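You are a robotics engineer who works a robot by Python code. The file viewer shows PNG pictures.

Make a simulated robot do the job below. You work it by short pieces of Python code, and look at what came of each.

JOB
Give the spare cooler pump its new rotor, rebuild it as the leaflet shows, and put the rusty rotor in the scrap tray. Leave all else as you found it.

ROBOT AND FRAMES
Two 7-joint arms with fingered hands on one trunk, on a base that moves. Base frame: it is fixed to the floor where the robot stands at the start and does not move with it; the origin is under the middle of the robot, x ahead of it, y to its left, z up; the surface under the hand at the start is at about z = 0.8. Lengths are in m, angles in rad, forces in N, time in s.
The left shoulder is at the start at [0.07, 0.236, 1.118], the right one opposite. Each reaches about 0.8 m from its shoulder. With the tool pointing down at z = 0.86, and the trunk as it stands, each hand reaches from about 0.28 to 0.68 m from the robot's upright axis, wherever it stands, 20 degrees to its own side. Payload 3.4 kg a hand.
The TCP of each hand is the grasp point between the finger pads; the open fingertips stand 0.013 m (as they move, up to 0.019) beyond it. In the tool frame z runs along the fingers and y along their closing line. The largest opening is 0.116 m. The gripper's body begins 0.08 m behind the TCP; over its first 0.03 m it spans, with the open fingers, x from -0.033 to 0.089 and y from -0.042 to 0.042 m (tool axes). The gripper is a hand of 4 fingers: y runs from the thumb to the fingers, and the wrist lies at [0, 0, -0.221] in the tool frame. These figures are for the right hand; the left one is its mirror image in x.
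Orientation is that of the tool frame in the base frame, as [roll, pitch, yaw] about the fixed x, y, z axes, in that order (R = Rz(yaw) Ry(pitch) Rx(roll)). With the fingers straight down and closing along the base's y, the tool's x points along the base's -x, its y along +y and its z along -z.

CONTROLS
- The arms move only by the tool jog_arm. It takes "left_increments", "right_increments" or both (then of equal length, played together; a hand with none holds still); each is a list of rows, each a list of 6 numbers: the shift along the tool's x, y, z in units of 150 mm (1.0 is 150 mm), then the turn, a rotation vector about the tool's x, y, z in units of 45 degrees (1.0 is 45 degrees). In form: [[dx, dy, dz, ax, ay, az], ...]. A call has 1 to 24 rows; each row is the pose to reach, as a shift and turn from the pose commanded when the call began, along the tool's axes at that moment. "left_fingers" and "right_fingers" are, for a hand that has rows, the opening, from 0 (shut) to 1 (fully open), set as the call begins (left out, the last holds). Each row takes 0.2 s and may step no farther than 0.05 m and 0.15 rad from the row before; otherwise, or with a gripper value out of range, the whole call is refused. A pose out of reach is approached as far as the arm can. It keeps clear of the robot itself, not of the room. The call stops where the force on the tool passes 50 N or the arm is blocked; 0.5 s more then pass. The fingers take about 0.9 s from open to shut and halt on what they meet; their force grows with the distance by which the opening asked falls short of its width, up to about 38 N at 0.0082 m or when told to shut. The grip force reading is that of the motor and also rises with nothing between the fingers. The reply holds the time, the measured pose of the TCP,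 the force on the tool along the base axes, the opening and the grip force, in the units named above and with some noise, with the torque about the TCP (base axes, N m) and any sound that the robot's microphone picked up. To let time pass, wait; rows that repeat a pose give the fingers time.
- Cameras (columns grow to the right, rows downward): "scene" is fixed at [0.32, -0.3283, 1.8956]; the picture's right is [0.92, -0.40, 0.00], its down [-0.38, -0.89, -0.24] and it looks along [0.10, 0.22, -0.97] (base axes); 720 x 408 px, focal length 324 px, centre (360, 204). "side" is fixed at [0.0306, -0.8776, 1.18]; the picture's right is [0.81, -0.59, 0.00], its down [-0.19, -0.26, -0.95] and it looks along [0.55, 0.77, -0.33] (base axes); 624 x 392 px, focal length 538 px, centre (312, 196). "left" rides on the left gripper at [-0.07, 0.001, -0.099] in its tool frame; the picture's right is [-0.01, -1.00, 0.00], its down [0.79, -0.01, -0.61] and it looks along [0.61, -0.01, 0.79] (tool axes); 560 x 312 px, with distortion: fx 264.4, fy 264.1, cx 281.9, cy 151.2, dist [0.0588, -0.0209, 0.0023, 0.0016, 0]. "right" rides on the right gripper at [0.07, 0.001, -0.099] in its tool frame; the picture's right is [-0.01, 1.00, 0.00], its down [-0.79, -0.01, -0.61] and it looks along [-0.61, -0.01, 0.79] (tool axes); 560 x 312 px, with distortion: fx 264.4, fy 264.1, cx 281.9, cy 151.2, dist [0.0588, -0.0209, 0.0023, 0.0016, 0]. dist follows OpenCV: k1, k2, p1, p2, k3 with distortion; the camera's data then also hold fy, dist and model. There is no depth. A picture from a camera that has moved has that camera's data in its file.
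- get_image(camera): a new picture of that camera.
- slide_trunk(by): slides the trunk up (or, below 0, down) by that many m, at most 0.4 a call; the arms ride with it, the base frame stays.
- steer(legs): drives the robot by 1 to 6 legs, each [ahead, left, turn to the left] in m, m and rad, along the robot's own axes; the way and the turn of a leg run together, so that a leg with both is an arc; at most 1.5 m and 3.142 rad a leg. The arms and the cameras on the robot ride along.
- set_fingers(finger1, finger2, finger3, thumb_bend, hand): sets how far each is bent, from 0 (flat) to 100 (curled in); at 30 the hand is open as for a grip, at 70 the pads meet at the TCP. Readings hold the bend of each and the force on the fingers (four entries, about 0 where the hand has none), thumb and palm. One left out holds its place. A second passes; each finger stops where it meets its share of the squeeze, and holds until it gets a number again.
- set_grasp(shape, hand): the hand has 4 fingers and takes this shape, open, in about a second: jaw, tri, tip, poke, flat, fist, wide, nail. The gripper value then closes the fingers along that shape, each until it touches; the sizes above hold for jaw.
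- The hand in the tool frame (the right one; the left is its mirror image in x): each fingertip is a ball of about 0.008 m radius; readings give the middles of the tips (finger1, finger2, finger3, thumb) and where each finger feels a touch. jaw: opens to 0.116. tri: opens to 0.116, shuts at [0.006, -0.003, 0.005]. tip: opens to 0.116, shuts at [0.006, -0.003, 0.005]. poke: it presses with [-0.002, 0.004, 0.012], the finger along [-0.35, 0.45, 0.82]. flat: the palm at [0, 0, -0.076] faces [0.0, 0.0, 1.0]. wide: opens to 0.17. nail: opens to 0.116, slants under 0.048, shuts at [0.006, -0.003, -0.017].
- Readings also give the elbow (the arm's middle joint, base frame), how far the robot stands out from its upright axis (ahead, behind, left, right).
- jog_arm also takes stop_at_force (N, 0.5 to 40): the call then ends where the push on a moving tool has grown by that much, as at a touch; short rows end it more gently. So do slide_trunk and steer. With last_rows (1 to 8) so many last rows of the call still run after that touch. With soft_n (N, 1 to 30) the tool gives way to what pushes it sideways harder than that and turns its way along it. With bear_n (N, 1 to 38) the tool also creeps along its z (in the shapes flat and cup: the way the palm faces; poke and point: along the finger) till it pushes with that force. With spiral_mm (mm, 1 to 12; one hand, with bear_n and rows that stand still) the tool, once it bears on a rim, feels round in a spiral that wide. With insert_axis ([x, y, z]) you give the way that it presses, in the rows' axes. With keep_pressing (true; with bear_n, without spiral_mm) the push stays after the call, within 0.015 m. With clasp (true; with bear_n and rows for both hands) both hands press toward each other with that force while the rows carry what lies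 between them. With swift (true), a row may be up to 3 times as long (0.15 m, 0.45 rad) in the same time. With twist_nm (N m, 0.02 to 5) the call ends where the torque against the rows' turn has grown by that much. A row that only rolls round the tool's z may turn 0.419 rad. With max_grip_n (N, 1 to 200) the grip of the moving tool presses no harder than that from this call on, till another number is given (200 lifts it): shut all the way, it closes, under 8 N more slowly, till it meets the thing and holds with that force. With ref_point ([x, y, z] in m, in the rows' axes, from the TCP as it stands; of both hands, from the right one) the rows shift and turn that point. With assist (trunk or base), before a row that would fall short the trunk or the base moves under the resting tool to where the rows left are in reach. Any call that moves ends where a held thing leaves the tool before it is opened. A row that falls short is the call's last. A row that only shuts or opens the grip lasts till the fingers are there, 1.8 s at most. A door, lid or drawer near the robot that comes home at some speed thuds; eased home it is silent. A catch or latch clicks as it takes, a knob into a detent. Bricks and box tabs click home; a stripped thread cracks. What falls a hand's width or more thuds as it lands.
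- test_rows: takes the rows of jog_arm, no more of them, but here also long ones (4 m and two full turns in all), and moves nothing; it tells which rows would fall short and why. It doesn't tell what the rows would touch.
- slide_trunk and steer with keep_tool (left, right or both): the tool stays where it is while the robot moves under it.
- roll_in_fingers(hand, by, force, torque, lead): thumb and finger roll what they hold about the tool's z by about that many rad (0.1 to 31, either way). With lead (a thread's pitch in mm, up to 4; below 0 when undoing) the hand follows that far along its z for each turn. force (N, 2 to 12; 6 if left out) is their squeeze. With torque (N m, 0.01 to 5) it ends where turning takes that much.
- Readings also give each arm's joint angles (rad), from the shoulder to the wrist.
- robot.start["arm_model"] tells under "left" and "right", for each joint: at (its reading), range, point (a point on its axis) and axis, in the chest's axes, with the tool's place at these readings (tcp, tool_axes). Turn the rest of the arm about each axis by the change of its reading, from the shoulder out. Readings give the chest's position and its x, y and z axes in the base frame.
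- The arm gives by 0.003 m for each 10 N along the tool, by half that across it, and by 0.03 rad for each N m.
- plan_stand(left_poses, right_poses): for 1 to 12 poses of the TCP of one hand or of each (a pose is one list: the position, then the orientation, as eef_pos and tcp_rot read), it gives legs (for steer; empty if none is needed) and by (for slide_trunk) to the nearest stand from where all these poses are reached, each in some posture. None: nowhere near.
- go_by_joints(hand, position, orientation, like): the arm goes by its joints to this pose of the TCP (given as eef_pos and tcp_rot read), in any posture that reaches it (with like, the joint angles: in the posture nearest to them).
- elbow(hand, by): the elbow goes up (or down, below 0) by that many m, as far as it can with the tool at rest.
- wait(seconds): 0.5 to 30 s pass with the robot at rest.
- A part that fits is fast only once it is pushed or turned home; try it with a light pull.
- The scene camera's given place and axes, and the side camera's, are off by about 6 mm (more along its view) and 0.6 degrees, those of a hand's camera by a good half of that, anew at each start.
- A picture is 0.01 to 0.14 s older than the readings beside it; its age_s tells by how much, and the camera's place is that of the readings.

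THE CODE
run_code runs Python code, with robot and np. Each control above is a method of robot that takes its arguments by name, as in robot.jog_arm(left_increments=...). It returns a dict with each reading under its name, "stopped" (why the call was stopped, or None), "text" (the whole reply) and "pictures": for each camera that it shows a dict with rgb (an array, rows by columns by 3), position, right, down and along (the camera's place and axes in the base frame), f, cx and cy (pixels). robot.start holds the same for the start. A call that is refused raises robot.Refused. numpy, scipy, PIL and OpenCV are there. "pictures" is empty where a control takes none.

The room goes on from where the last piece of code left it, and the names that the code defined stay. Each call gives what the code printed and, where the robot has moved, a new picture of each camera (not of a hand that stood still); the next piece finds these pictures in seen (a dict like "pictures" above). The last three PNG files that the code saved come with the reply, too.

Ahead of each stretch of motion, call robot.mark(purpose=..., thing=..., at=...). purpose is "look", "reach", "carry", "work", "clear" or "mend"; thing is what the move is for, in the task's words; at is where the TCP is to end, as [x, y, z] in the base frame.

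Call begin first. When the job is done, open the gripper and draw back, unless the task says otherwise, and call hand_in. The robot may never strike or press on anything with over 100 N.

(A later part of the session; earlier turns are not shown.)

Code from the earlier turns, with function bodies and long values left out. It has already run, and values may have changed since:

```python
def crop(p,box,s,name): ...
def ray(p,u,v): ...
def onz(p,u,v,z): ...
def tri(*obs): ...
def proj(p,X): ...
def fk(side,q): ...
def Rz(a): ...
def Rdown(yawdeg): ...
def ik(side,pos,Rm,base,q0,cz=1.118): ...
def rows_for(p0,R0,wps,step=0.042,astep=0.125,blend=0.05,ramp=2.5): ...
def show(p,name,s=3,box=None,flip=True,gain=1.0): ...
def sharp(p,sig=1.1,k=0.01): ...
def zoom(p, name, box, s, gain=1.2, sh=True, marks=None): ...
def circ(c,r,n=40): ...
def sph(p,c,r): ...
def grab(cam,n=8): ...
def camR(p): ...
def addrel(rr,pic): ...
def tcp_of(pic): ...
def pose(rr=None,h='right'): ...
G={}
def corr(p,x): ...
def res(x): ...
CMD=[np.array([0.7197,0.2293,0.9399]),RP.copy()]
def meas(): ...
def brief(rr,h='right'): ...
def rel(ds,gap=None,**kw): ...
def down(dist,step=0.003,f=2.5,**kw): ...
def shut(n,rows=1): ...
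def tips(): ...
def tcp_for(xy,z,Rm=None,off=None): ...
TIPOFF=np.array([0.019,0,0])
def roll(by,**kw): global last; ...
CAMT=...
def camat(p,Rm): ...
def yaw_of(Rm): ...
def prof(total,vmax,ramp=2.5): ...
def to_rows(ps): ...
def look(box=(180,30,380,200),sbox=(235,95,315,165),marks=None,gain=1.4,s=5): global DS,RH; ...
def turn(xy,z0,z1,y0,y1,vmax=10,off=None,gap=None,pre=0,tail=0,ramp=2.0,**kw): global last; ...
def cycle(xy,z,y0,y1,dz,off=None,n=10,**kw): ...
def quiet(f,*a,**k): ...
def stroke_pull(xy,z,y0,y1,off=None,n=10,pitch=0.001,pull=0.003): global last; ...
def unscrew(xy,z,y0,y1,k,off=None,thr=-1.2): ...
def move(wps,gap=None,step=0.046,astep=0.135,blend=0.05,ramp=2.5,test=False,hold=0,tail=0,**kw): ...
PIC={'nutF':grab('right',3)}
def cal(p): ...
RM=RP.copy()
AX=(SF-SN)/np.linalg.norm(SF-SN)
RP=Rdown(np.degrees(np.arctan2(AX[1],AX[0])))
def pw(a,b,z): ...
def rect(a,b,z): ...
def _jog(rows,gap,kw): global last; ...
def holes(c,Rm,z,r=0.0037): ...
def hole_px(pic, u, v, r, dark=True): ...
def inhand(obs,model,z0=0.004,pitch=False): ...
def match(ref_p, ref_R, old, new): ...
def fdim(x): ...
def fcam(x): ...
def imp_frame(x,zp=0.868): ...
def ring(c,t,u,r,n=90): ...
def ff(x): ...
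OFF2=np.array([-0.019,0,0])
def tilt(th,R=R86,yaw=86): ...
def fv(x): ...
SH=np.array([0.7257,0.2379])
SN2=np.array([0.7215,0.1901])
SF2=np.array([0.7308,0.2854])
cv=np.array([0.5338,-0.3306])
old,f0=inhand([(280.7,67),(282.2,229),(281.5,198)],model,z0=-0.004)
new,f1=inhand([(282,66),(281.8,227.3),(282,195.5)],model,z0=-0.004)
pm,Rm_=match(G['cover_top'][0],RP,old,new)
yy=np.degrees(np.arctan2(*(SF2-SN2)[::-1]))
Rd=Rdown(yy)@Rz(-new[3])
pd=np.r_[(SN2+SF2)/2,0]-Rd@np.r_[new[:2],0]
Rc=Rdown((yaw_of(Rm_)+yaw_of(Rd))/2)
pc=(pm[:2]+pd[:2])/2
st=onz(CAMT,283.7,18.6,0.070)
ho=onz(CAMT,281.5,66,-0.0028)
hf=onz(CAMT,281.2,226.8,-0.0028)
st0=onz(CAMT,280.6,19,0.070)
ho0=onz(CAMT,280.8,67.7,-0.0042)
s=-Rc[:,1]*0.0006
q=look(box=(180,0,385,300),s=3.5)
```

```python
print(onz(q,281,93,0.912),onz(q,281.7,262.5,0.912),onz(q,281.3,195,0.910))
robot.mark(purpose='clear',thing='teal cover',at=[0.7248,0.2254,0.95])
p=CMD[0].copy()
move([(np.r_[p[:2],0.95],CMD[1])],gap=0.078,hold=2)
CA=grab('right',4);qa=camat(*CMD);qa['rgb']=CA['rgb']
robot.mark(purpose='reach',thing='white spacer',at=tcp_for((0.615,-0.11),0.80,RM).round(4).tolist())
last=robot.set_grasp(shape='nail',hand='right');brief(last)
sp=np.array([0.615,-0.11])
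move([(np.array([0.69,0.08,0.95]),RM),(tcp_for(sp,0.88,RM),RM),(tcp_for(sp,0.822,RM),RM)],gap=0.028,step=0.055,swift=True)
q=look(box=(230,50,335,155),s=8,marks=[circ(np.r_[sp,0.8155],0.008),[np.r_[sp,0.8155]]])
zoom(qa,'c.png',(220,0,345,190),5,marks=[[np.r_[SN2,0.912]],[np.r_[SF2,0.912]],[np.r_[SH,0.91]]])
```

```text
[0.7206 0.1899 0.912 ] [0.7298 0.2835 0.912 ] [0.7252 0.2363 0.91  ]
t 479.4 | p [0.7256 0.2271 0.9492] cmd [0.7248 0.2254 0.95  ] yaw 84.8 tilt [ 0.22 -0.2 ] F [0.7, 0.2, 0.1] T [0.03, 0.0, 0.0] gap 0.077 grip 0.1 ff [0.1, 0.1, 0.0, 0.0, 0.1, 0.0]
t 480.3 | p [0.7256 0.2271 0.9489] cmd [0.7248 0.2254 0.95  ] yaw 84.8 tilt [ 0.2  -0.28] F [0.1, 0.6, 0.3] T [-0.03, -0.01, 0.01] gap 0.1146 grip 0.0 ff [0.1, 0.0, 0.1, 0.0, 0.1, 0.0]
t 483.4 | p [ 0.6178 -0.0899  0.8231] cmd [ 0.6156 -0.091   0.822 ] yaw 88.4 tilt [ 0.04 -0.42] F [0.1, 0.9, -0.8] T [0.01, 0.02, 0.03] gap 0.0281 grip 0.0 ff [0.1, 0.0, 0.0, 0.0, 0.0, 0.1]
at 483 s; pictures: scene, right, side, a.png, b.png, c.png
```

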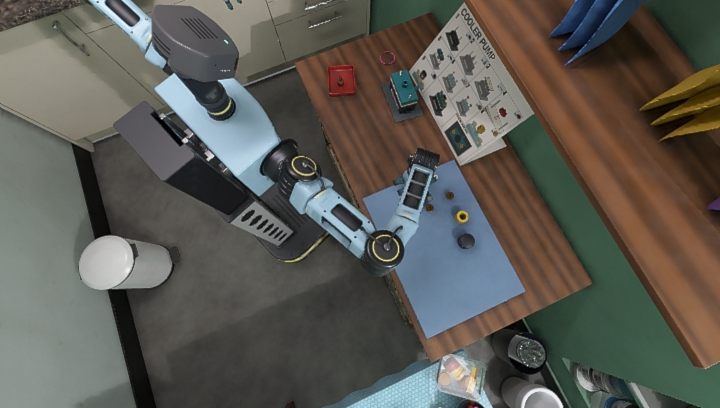

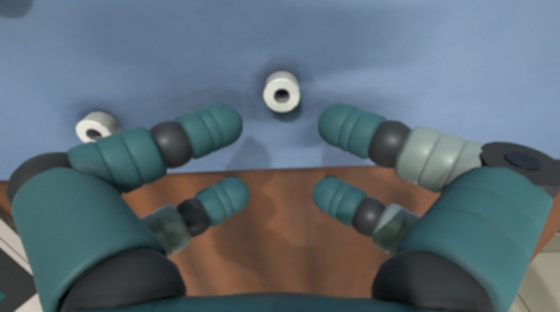

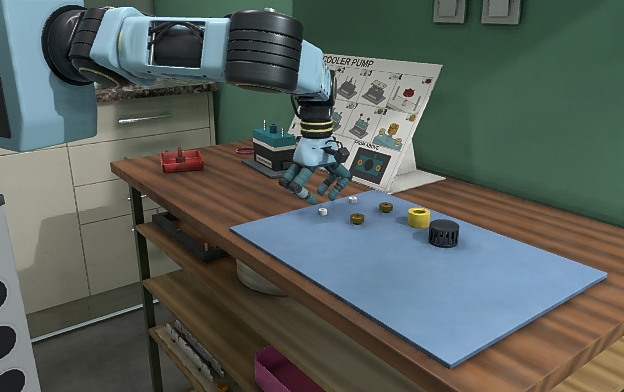

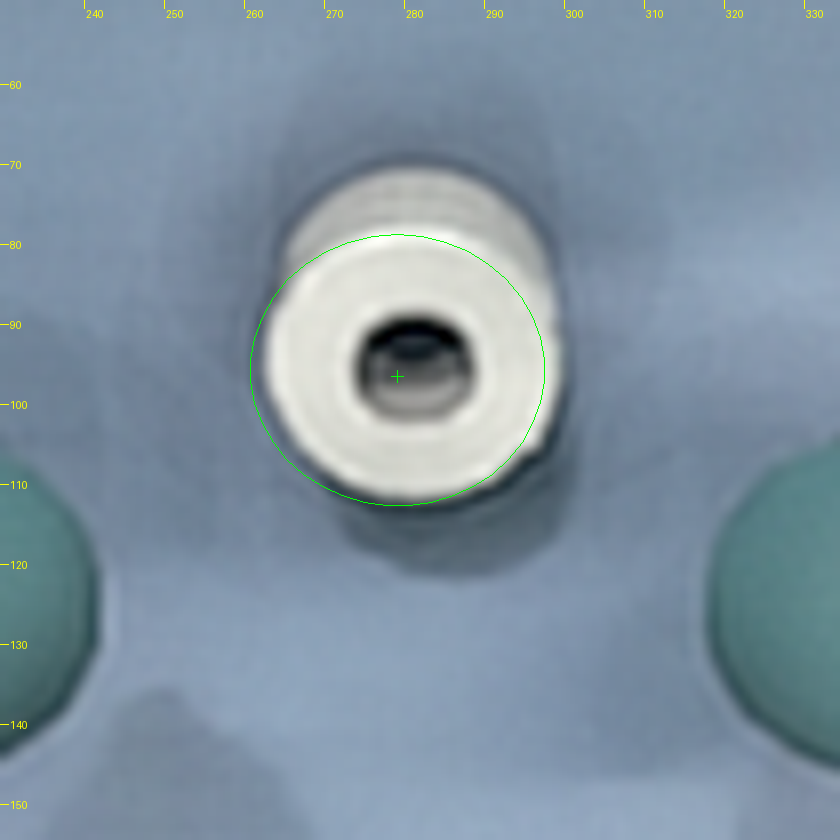

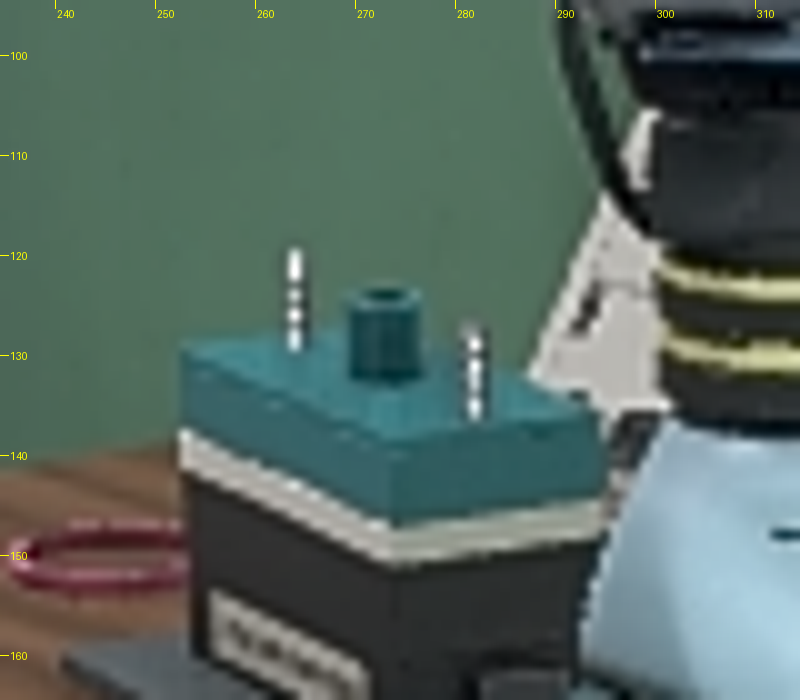

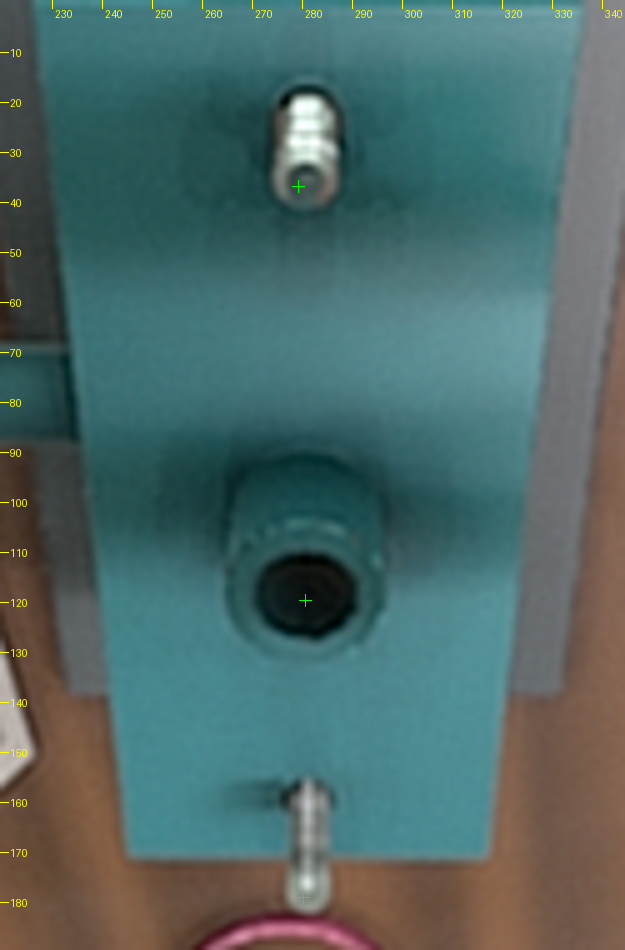

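```python
def pick_sp(px,off):
    global last
    c=onz(q,*px,0.8155)[:2];print(c)
    move([(tcp_for(c,0.806,RM,off),RM)],step=0.02)
    down(0.010,0.002,2.0)
    z=CMD[0][2]
    rel([(0,0,0)]*3,gap=0,max_grip_n=5,bear_n=2)
    print(CMD[0],last['right_eef_pos'])
pick_sp((281.3,95.6),TIPOFF)
q=look(box=(230,70,335,175),s=8);print(tips())
```

```text
[ 0.6141 -0.1104]
t 484.5 | p [ 0.6171 -0.0911  0.8075] cmd [ 0.6147 -0.0914  0.806 ] yaw 88.4 tilt [ 0.05 -0.43] F [-0.3, -0.3, 1.0] T [-0.01, 0.01, -0.03] gap 0.0281 grip 0.0 ff [0.0, 0.0, 0.0, 0.0, 0.0, 0.0]
t 486.1 | p [ 0.6174 -0.0914  0.7999] cmd [ 0.6147 -0.0914  0.8004] yaw 88.4 tilt [ 0.03 -0.45] F [0.3, -0.6, 0.9] T [-0.03, 0.02, -0.05] gap 0.028 grip 0.2 ff [0.1, 0.0, 0.0, 0.0, 0.8, 0.1]
   > right_touch: [-, -, -, [0.0152, -0.0201, -0.0073]]
   > stopped in row 5 (right hand): the force on the tool changed by as much as was asked; the commanded pose now lies on the row's line, as far along as the tool got
t 487.9 | p [ 0.6176 -0.0912  0.799 ] cmd [ 0.6147 -0.0914  0.7995] yaw 88.4 tilt [-0.   -0.43] F [0.0, 0.5, 0.2] T [-0.03, -0.02, -0.04] gap 0.0081 grip 4.8 ff [3.6, 0.0, 0.0, 0.0, 3.6, 0.0]
   > right_mean force: [-0.12, 0.15, 1.55]
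   > right_touch: [[0.0177, 0.0082, -0.0174], -, -, [0.019, -0.0064, -0.0184]]
[ 0.6147 -0.0914  0.7995] [0.6174, -0.0913, 0.7996]
[[ 0.019   0.0141 -0.0181]
 [-0.019   0.0058 -0.019 ]
 [-0.0184 -0.0055 -0.019 ]
 [ 0.019  -0.0135 -0.0183]]
at 488 s; pictures: scene, right, side, a.png, b.png
```

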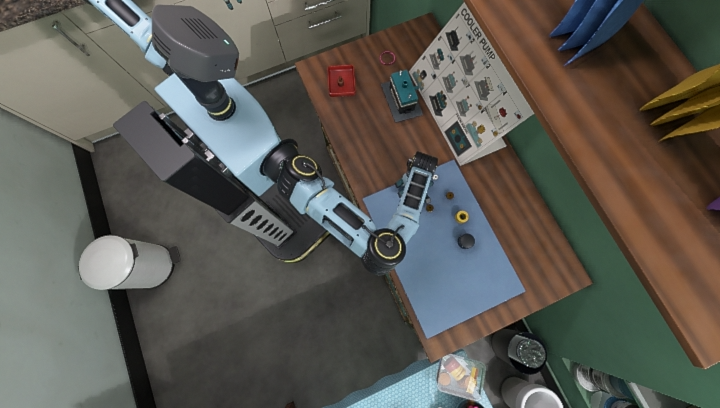

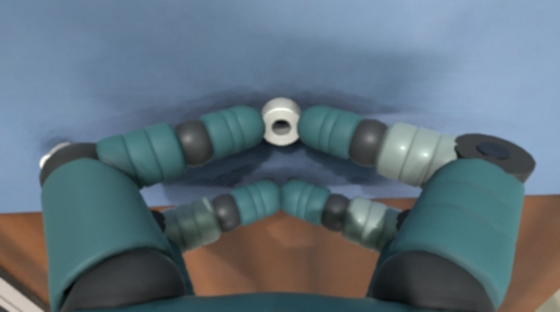

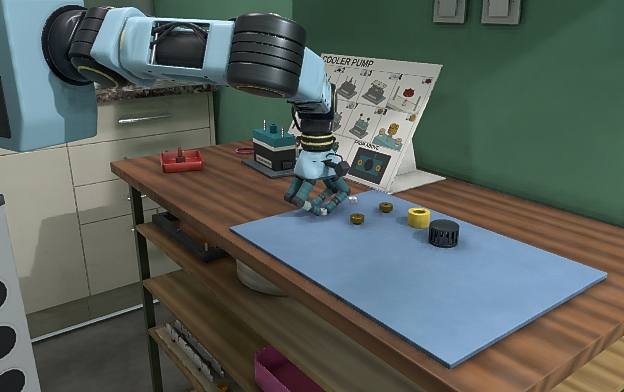

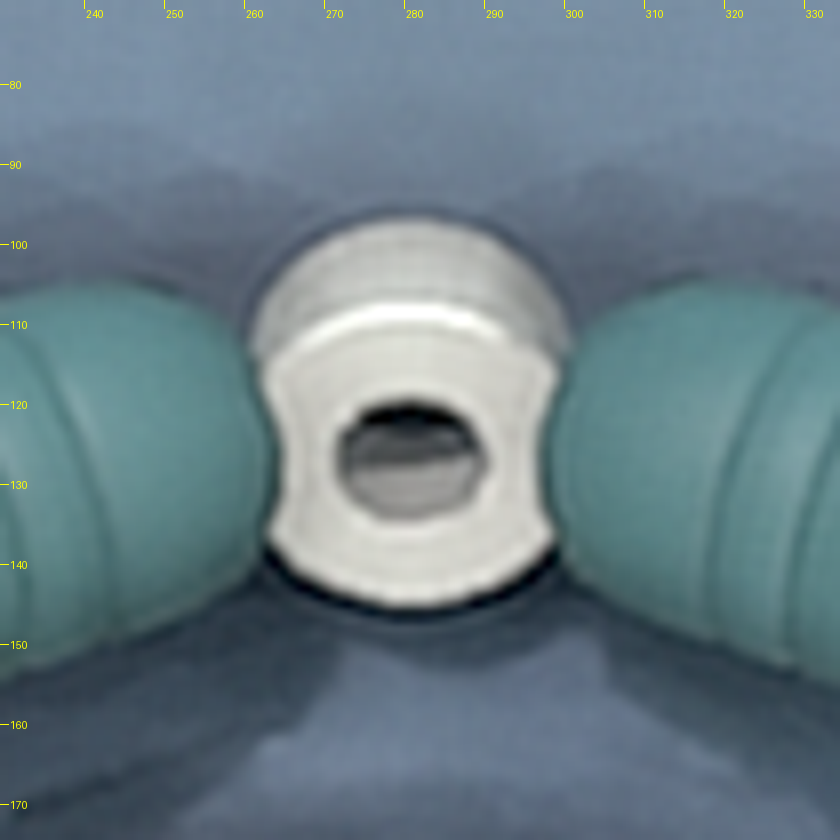

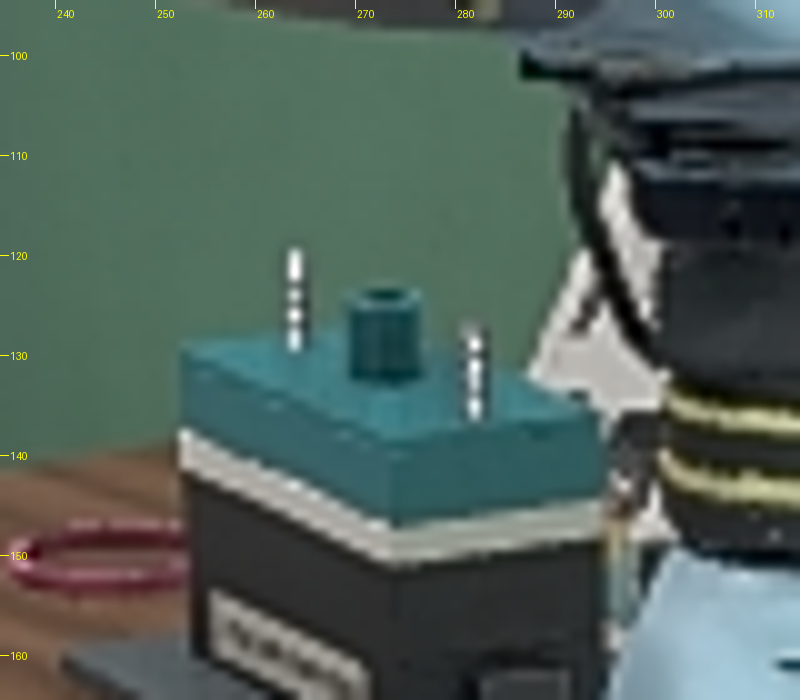

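```python
SN3=np.array([0.7209,0.1897]);SF3=np.array([0.7303,0.2846]);R85=Rdown(84.8)
h=onz(CAMT,280.8,127,-0.016);print(h);SO=np.r_[h[:2],0]
robot.mark(purpose='carry',thing='white spacer',at=tcp_for(SF3,0.883,R85,SO).round(4).tolist())
p=CMD[0].copy()
move([(p+[0,0,0.07],RM),(np.array([0.70,0.11,0.94]),R85),(tcp_for(SF3,0.938,R85,SO),R85,0.015),(tcp_for(SF3,0.917,R85,SO),R85)])
q=look(box=(235,70,330,165),s=9,marks=[[np.r_[SF3,0.912]],circ(np.r_[SF3,0.8903],0.0035)]);print(tips())
```

```text
[ 0.0176  0.0007 -0.016 ]
t 491.9 | p [0.7326 0.3021 0.914 ] cmd [0.7326 0.302  0.917 ] yaw 85.2 tilt [ 0.26 -0.31] F [0.8, -0.1, 0.4] T [-0.01, 0.02, -0.01] gap 0.0078 grip 4.8 ff [3.5, 0.0, 0.0, 0.1, 3.3, 0.0]
   > right_touch: [[0.0179, 0.0081, -0.0187], -, -, [0.0191, -0.0073, -0.0184]]
[[ 0.019   0.0141 -0.0181]
 [-0.019   0.0058 -0.019 ]
 [-0.0184 -0.0055 -0.019 ]
 [ 0.019  -0.0135 -0.0183]]
at 492 s; pictures: scene, right, side, a.png, b.png
```

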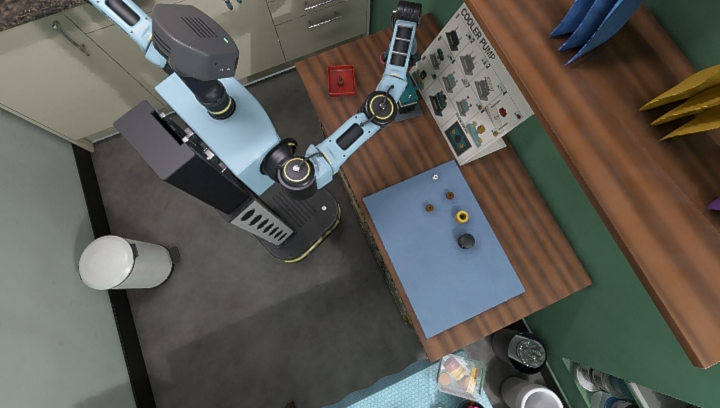

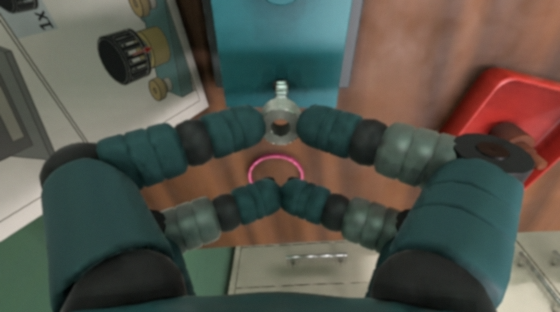

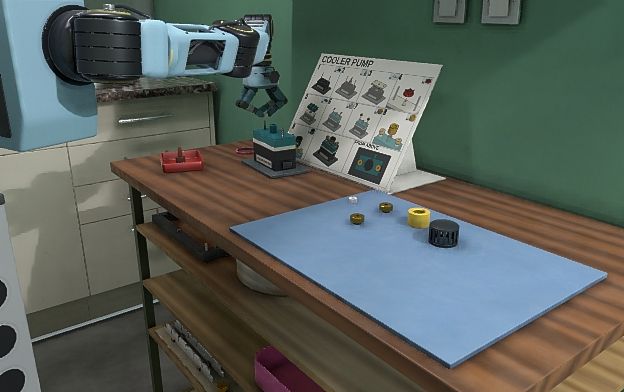

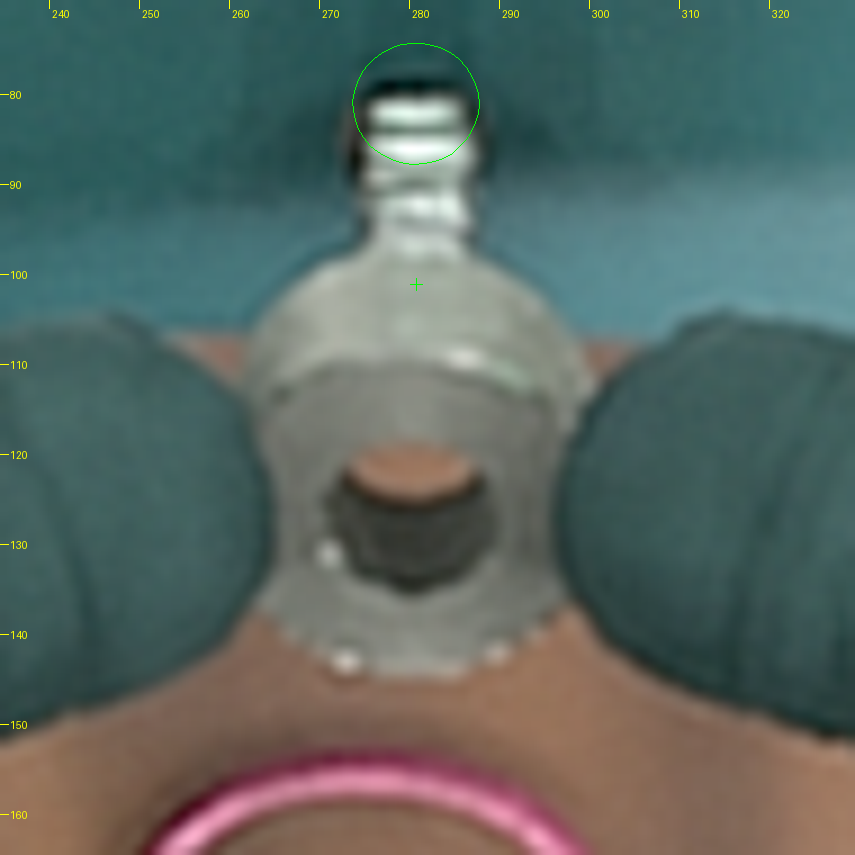

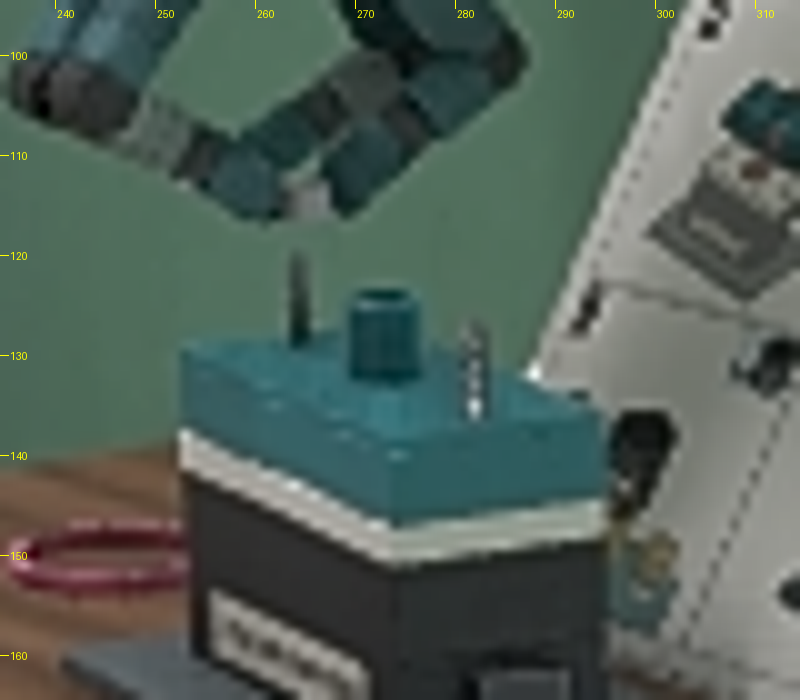

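```python
s=np.r_[AX*0.0009,0]
rel([s+[0,0,-0.003],s+[0,0,-0.006]]+[s+[0,0,-0.006-0.002*(i+1)] for i in range(4)]+[s+[0,0,-0.014-0.004*(i+1)] for i in range(4)]+[s+[0,0,-0.030-0.002*(i+1)] for i in range(4)],stop_at_force=2.0)
q=look(box=(235,80,330,175),s=9);print(tips())
```

```text
t 495.1 | p [0.7342 0.3033 0.8827] cmd [0.7326 0.3029 0.8832] yaw 85.1 tilt [ 0.23 -0.42] F [-0.3, 0.4, -0.3] T [0.0, -0.04, -0.02] gap 0.0078 grip 4.9 ff [3.9, 0.1, 0.1, 0.0, 3.4, 0.1]
   > right_touch: [[0.0183, 0.0083, -0.018], -, -, [0.019, -0.0074, -0.0177]]
   > stopped in row 14 (right hand): the force on the tool changed by as much as was asked; the commanded pose now lies on the row's line, as far along as the tool got
[[ 0.019   0.0141 -0.0181]
 [-0.019   0.0058 -0.019 ]
 [-0.0184 -0.0055 -0.019 ]
 [ 0.019  -0.0135 -0.0183]]
at 495 s; pictures: scene, right, side, a.png, b.png
```

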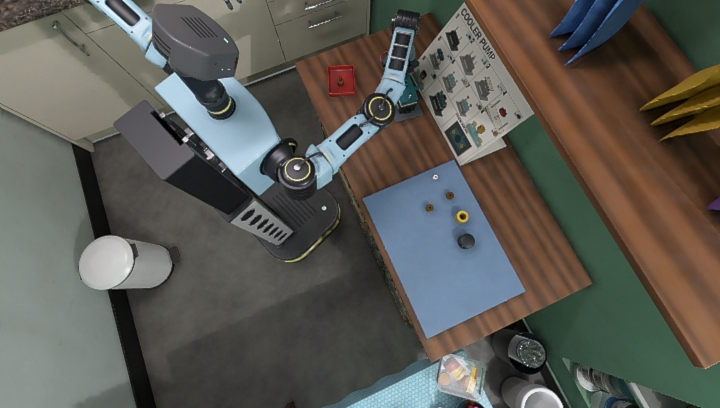

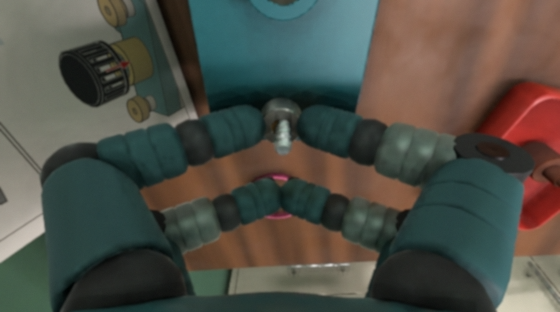

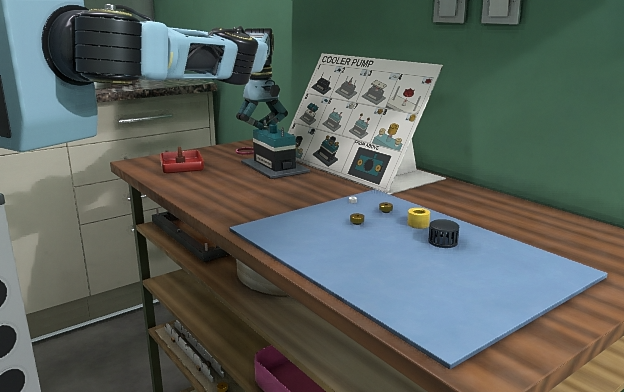

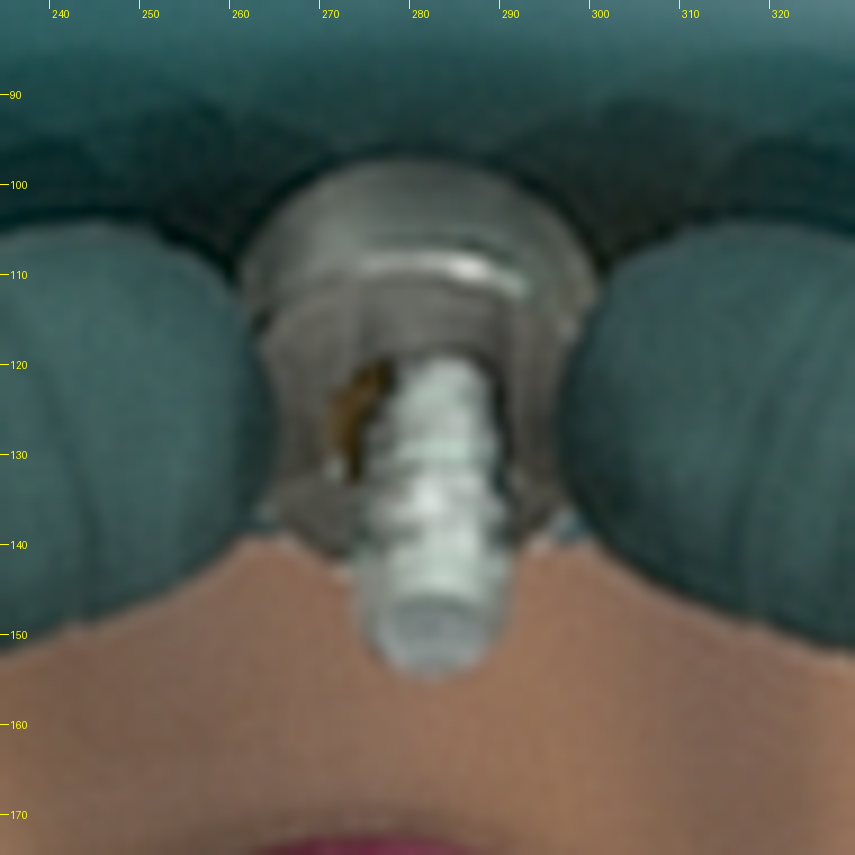

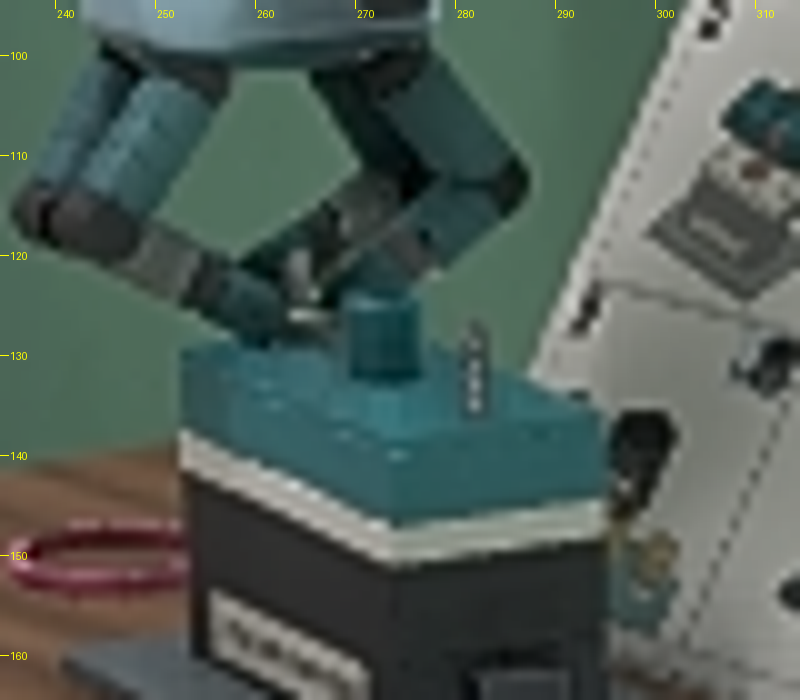

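```python
print('far stud',onz(q,282.5,149,0.912))
robot.mark(purpose='clear',thing='white spacer',at=(CMD[0]+[0,0,0.05]).round(4).tolist())
rel([(0,0,0.001),(0,0,0.002),(0,0,0.010),(0,0,0.028),(0,0,0.045)],gap=0.028)
sp=np.array([0.705,-0.095])
robot.mark(purpose='reach',thing='white spacer',at=tcp_for(sp,0.80,RM,OFF2).round(4).tolist())
move([(np.array([0.728,0.26,0.945]),R85,0.02),(np.array([0.715,0.06,0.94]),RM),(tcp_for(sp,0.88,RM,OFF2),RM),(tcp_for(sp,0.820,RM,OFF2),RM)],step=0.055,swift=True)
q=look(box=(230,115,335,220),s=8,marks=[circ(np.r_[sp,0.8155],0.008),[np.r_[sp,0.8155]]])
```

```text
far stud [0.7299 0.2861 0.912 ]
t 496.6 | p [0.7337 0.3036 0.9272] cmd [0.7326 0.3029 0.9282] yaw 85.1 tilt [ 0.23 -0.35] F [-0.5, 0.5, 0.8] T [0.01, -0.06, 0.0] gap 0.0289 grip 0.0 ff [0.0, 0.0, 0.0, 0.0, 0.0, 0.1]
t 500.1 | p [ 0.7064 -0.113   0.8206] cmd [ 0.7044 -0.114   0.82  ] yaw 88.5 tilt [ 0.13 -0.24] F [-0.1, 0.7, -1.1] T [-0.05, -0.02, 0.01] gap 0.0289 grip 0.0 ff [0.1, 0.1, 0.1, 0.0, 0.0, 0.1]
at 500 s; pictures: scene, right, side, a.png, b.png
```

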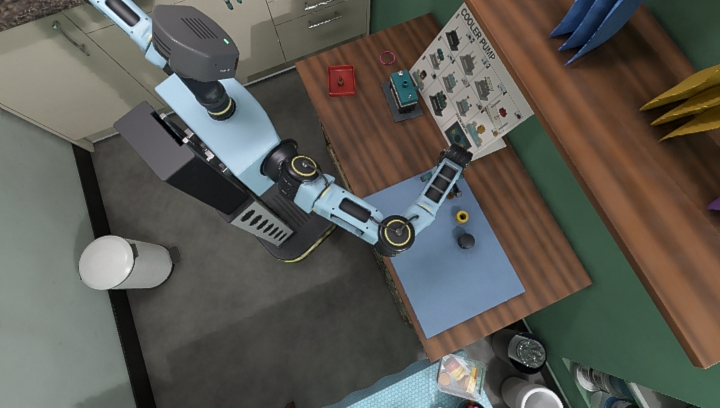

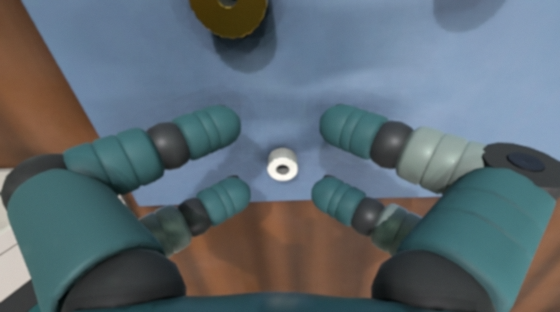

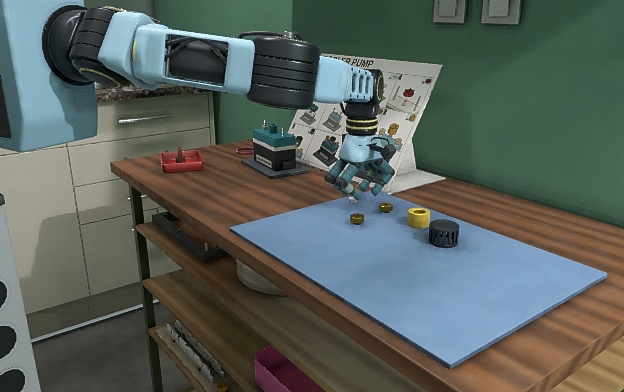

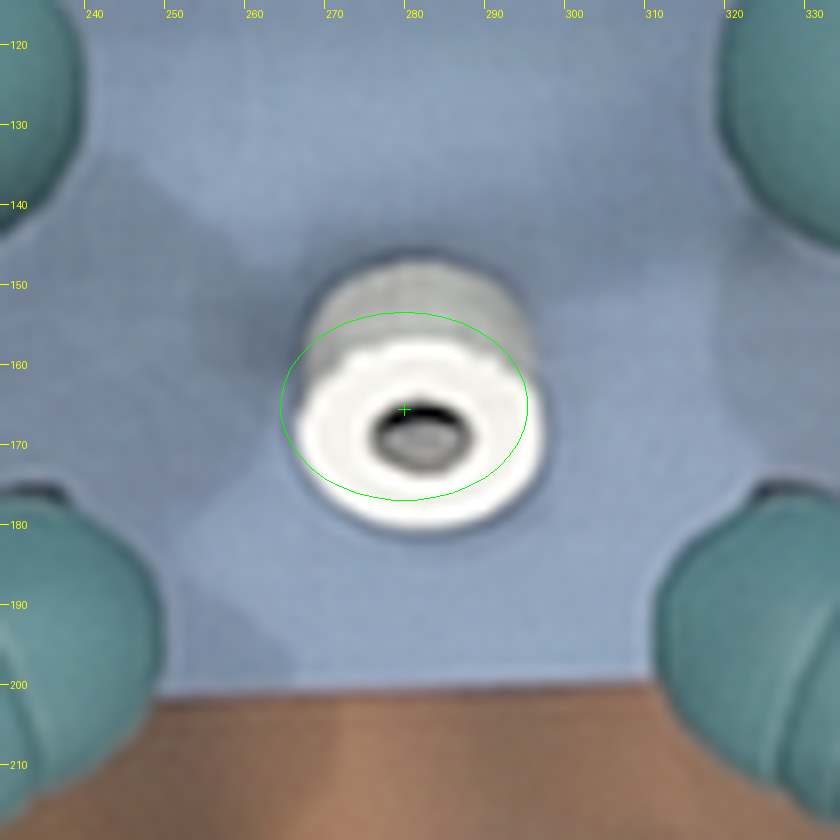

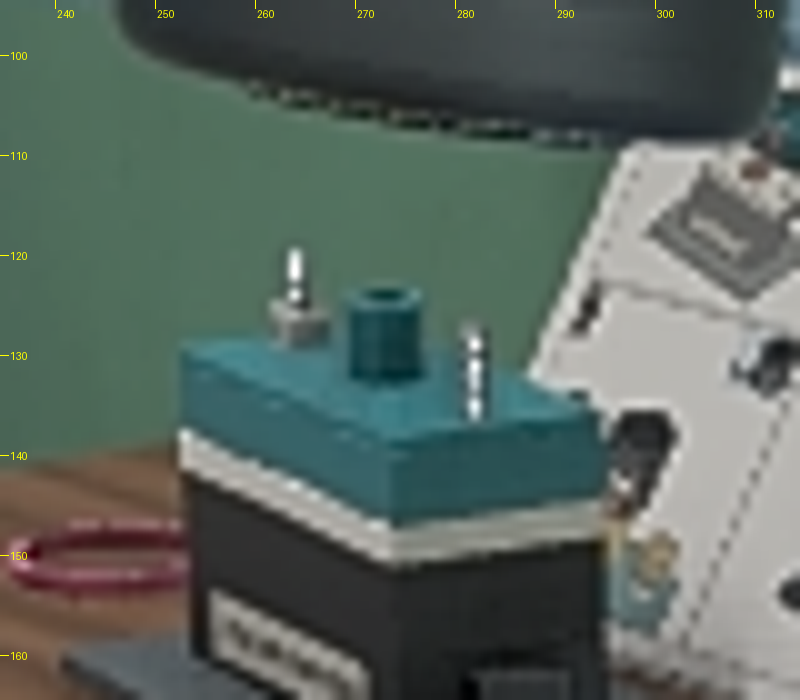

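```python
pick_sp((282.3,169.3),OFF2)
q=look(box=(230,145,335,240),s=8);print(tips())
```

```text
[ 0.7039 -0.0925]
t 501.0 | p [ 0.7055 -0.111   0.806 ] cmd [ 0.7033 -0.1115  0.806 ] yaw 88.4 tilt [ 0.12 -0.26] F [0.2, -0.2, -0.8] T [0.02, -0.01, 0.02] gap 0.0289 grip 0.0 ff [0.0, 0.0, 0.0, 0.0, 0.1, 0.0]
t 502.7 | p [ 0.706  -0.1113  0.8002] cmd [ 0.7033 -0.1115  0.8007] yaw 88.4 tilt [ 0.19 -0.26] F [0.6, -0.9, 1.3] T [0.01, 0.01, 0.03] gap 0.0285 grip 0.1 ff [0.1, 0.2, 0.0, 0.0, 0.0, 0.0]
   > stopped in row 5 (right hand): the force on the tool changed by as much as was asked; the commanded pose now lies on the row's line, as far along as the tool got
t 504.6 | p [ 0.7053 -0.1104  0.7988] cmd [ 0.7033 -0.1115  0.7993] yaw 88.4 tilt [ 0.16 -0.21] F [-0.3, 0.2, 1.5] T [0.05, -0.03, 0.02] gap 0.0023 grip 4.7 ff [0.1, 4.7, 4.4, 0.0, 0.0, 0.0]
   > right_mean force: [-0.39, -0.08, 0.63]
   > right_touch: [-, [-0.0209, 0.0078, -0.0172], [-0.0202, -0.0079, -0.0172], -]
[ 0.7033 -0.1115  0.7993] [0.7056, -0.1099, 0.7988]
[[ 0.0191  0.0065 -0.0183]
 [-0.0193  0.0129 -0.0178]
 [-0.0186 -0.0135 -0.0185]
 [ 0.0186 -0.0049 -0.0185]]
at 505 s; pictures: scene, right, side, a.png, b.png
```

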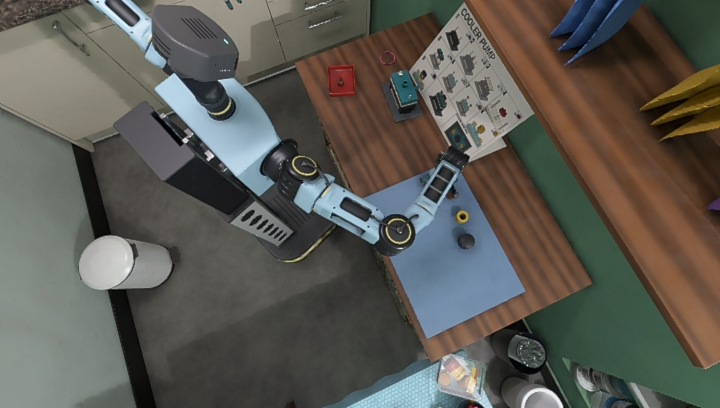

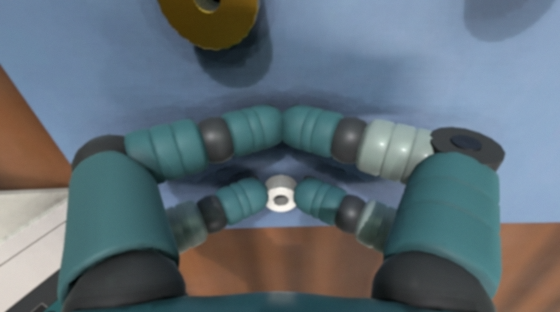

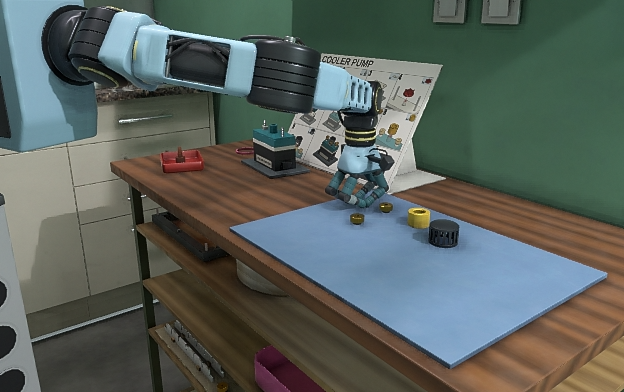

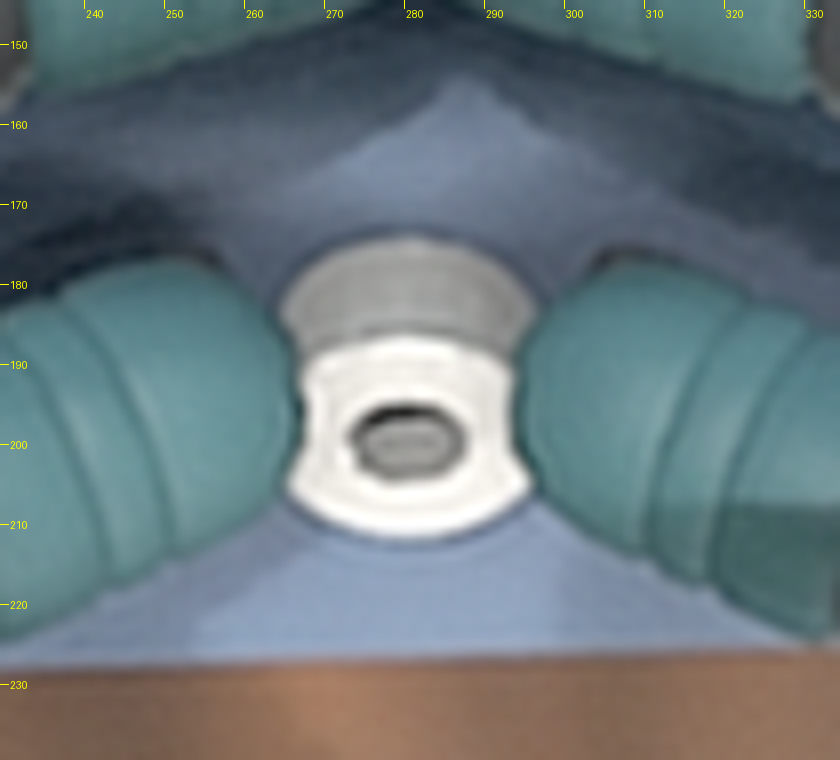

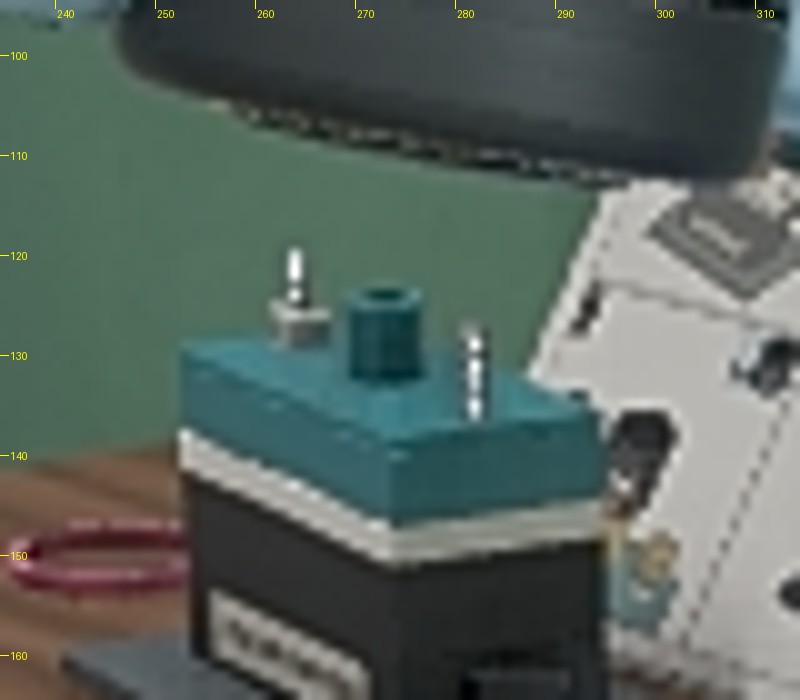

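```python
h=onz(CAMT,280.5,199.7,-0.0164);print(h);SO=np.r_[h[:2],0]
robot.mark(purpose='carry',thing='white spacer',at=tcp_for(SN3,0.883,R85,SO).round(4).tolist())
p=CMD[0].copy()
move([(p+[0,0,0.08],RM),(np.array([0.712,0.06,0.936]),R85),(tcp_for(SN3,0.936,R85,SO),R85,0.015),(tcp_for(SN3,0.914,R85,SO),R85)])
q=look(box=(235,125,330,220),s=9,marks=[[np.r_[SN3,0.912]],circ(np.r_[SN3,0.8903],0.0035)]);print(tips())
```

```text
[-0.0216  0.0002 -0.0164]
t 507.2 | p [0.7208 0.1709 0.9123] cmd [0.7191 0.1682 0.914 ] yaw 85.1 tilt [ 0.06 -0.41] F [0.4, -0.1, 0.1] T [0.0, -0.01, -0.04] gap 0.0016 grip 5.3 ff [0.0, 3.5, 3.6, 0.1, 0.0, 0.1]
   > right_touch: [-, [-0.0209, 0.0065, -0.0186], [-0.0207, -0.0074, -0.0173], -]
[[ 0.0191  0.0065 -0.0183]
 [-0.0193  0.0129 -0.0178]
 [-0.0186 -0.0135 -0.0185]
 [ 0.0186 -0.0049 -0.0185]]
at 507 s; pictures: scene, right, side, a.png, b.png
```

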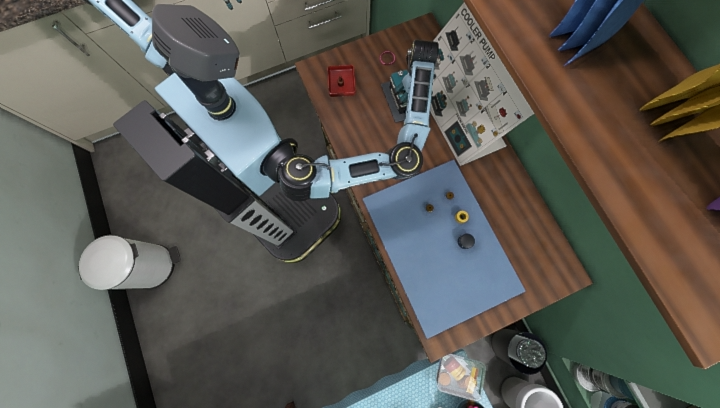

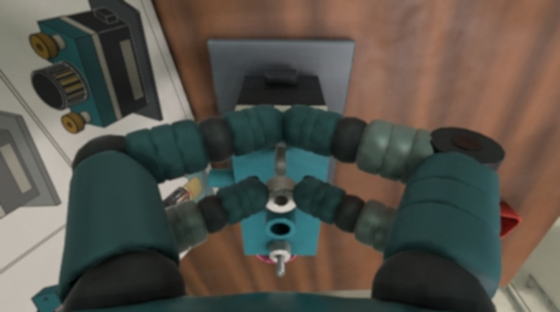

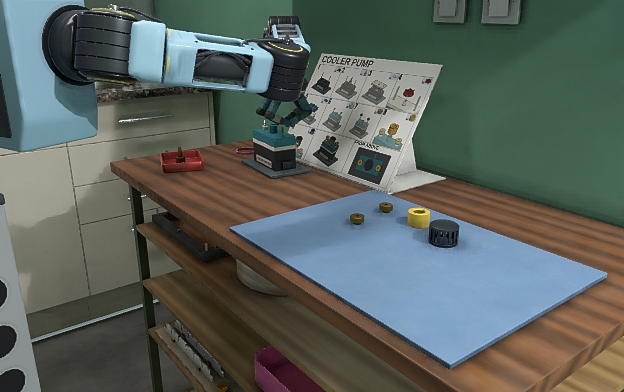

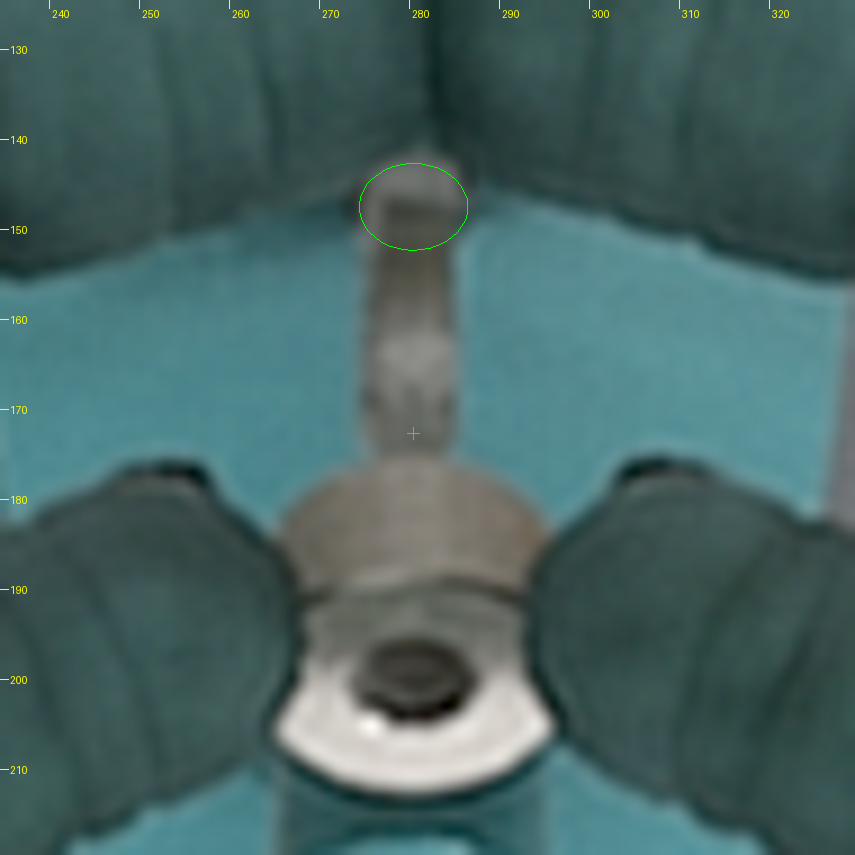

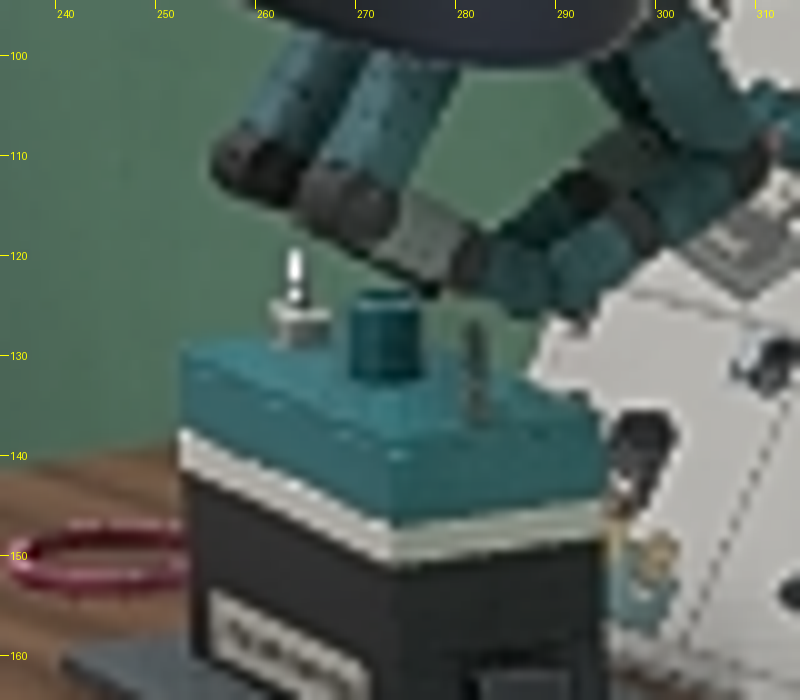

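```python
zoom(q,'a.png',(245,135,315,285),7,gain=1.5,marks=[[np.r_[SN3,0.912]],circ(np.r_[SN3,0.8903],0.0035),circ(np.r_[(SN3+SF3)/2,0.91],0.0095),circ(np.r_[(SN3+SF3)/2,0.91],0.006),[np.r_[SF3,0.912]]])
print([meas()[0].round(4) for i in range(3)])
```

```text
[array([0.7208, 0.1709, 0.9123]), array([0.7208, 0.1709, 0.9123]), array([0.7208, 0.1709, 0.9123])]
at 507 s; pictures: a.png
```

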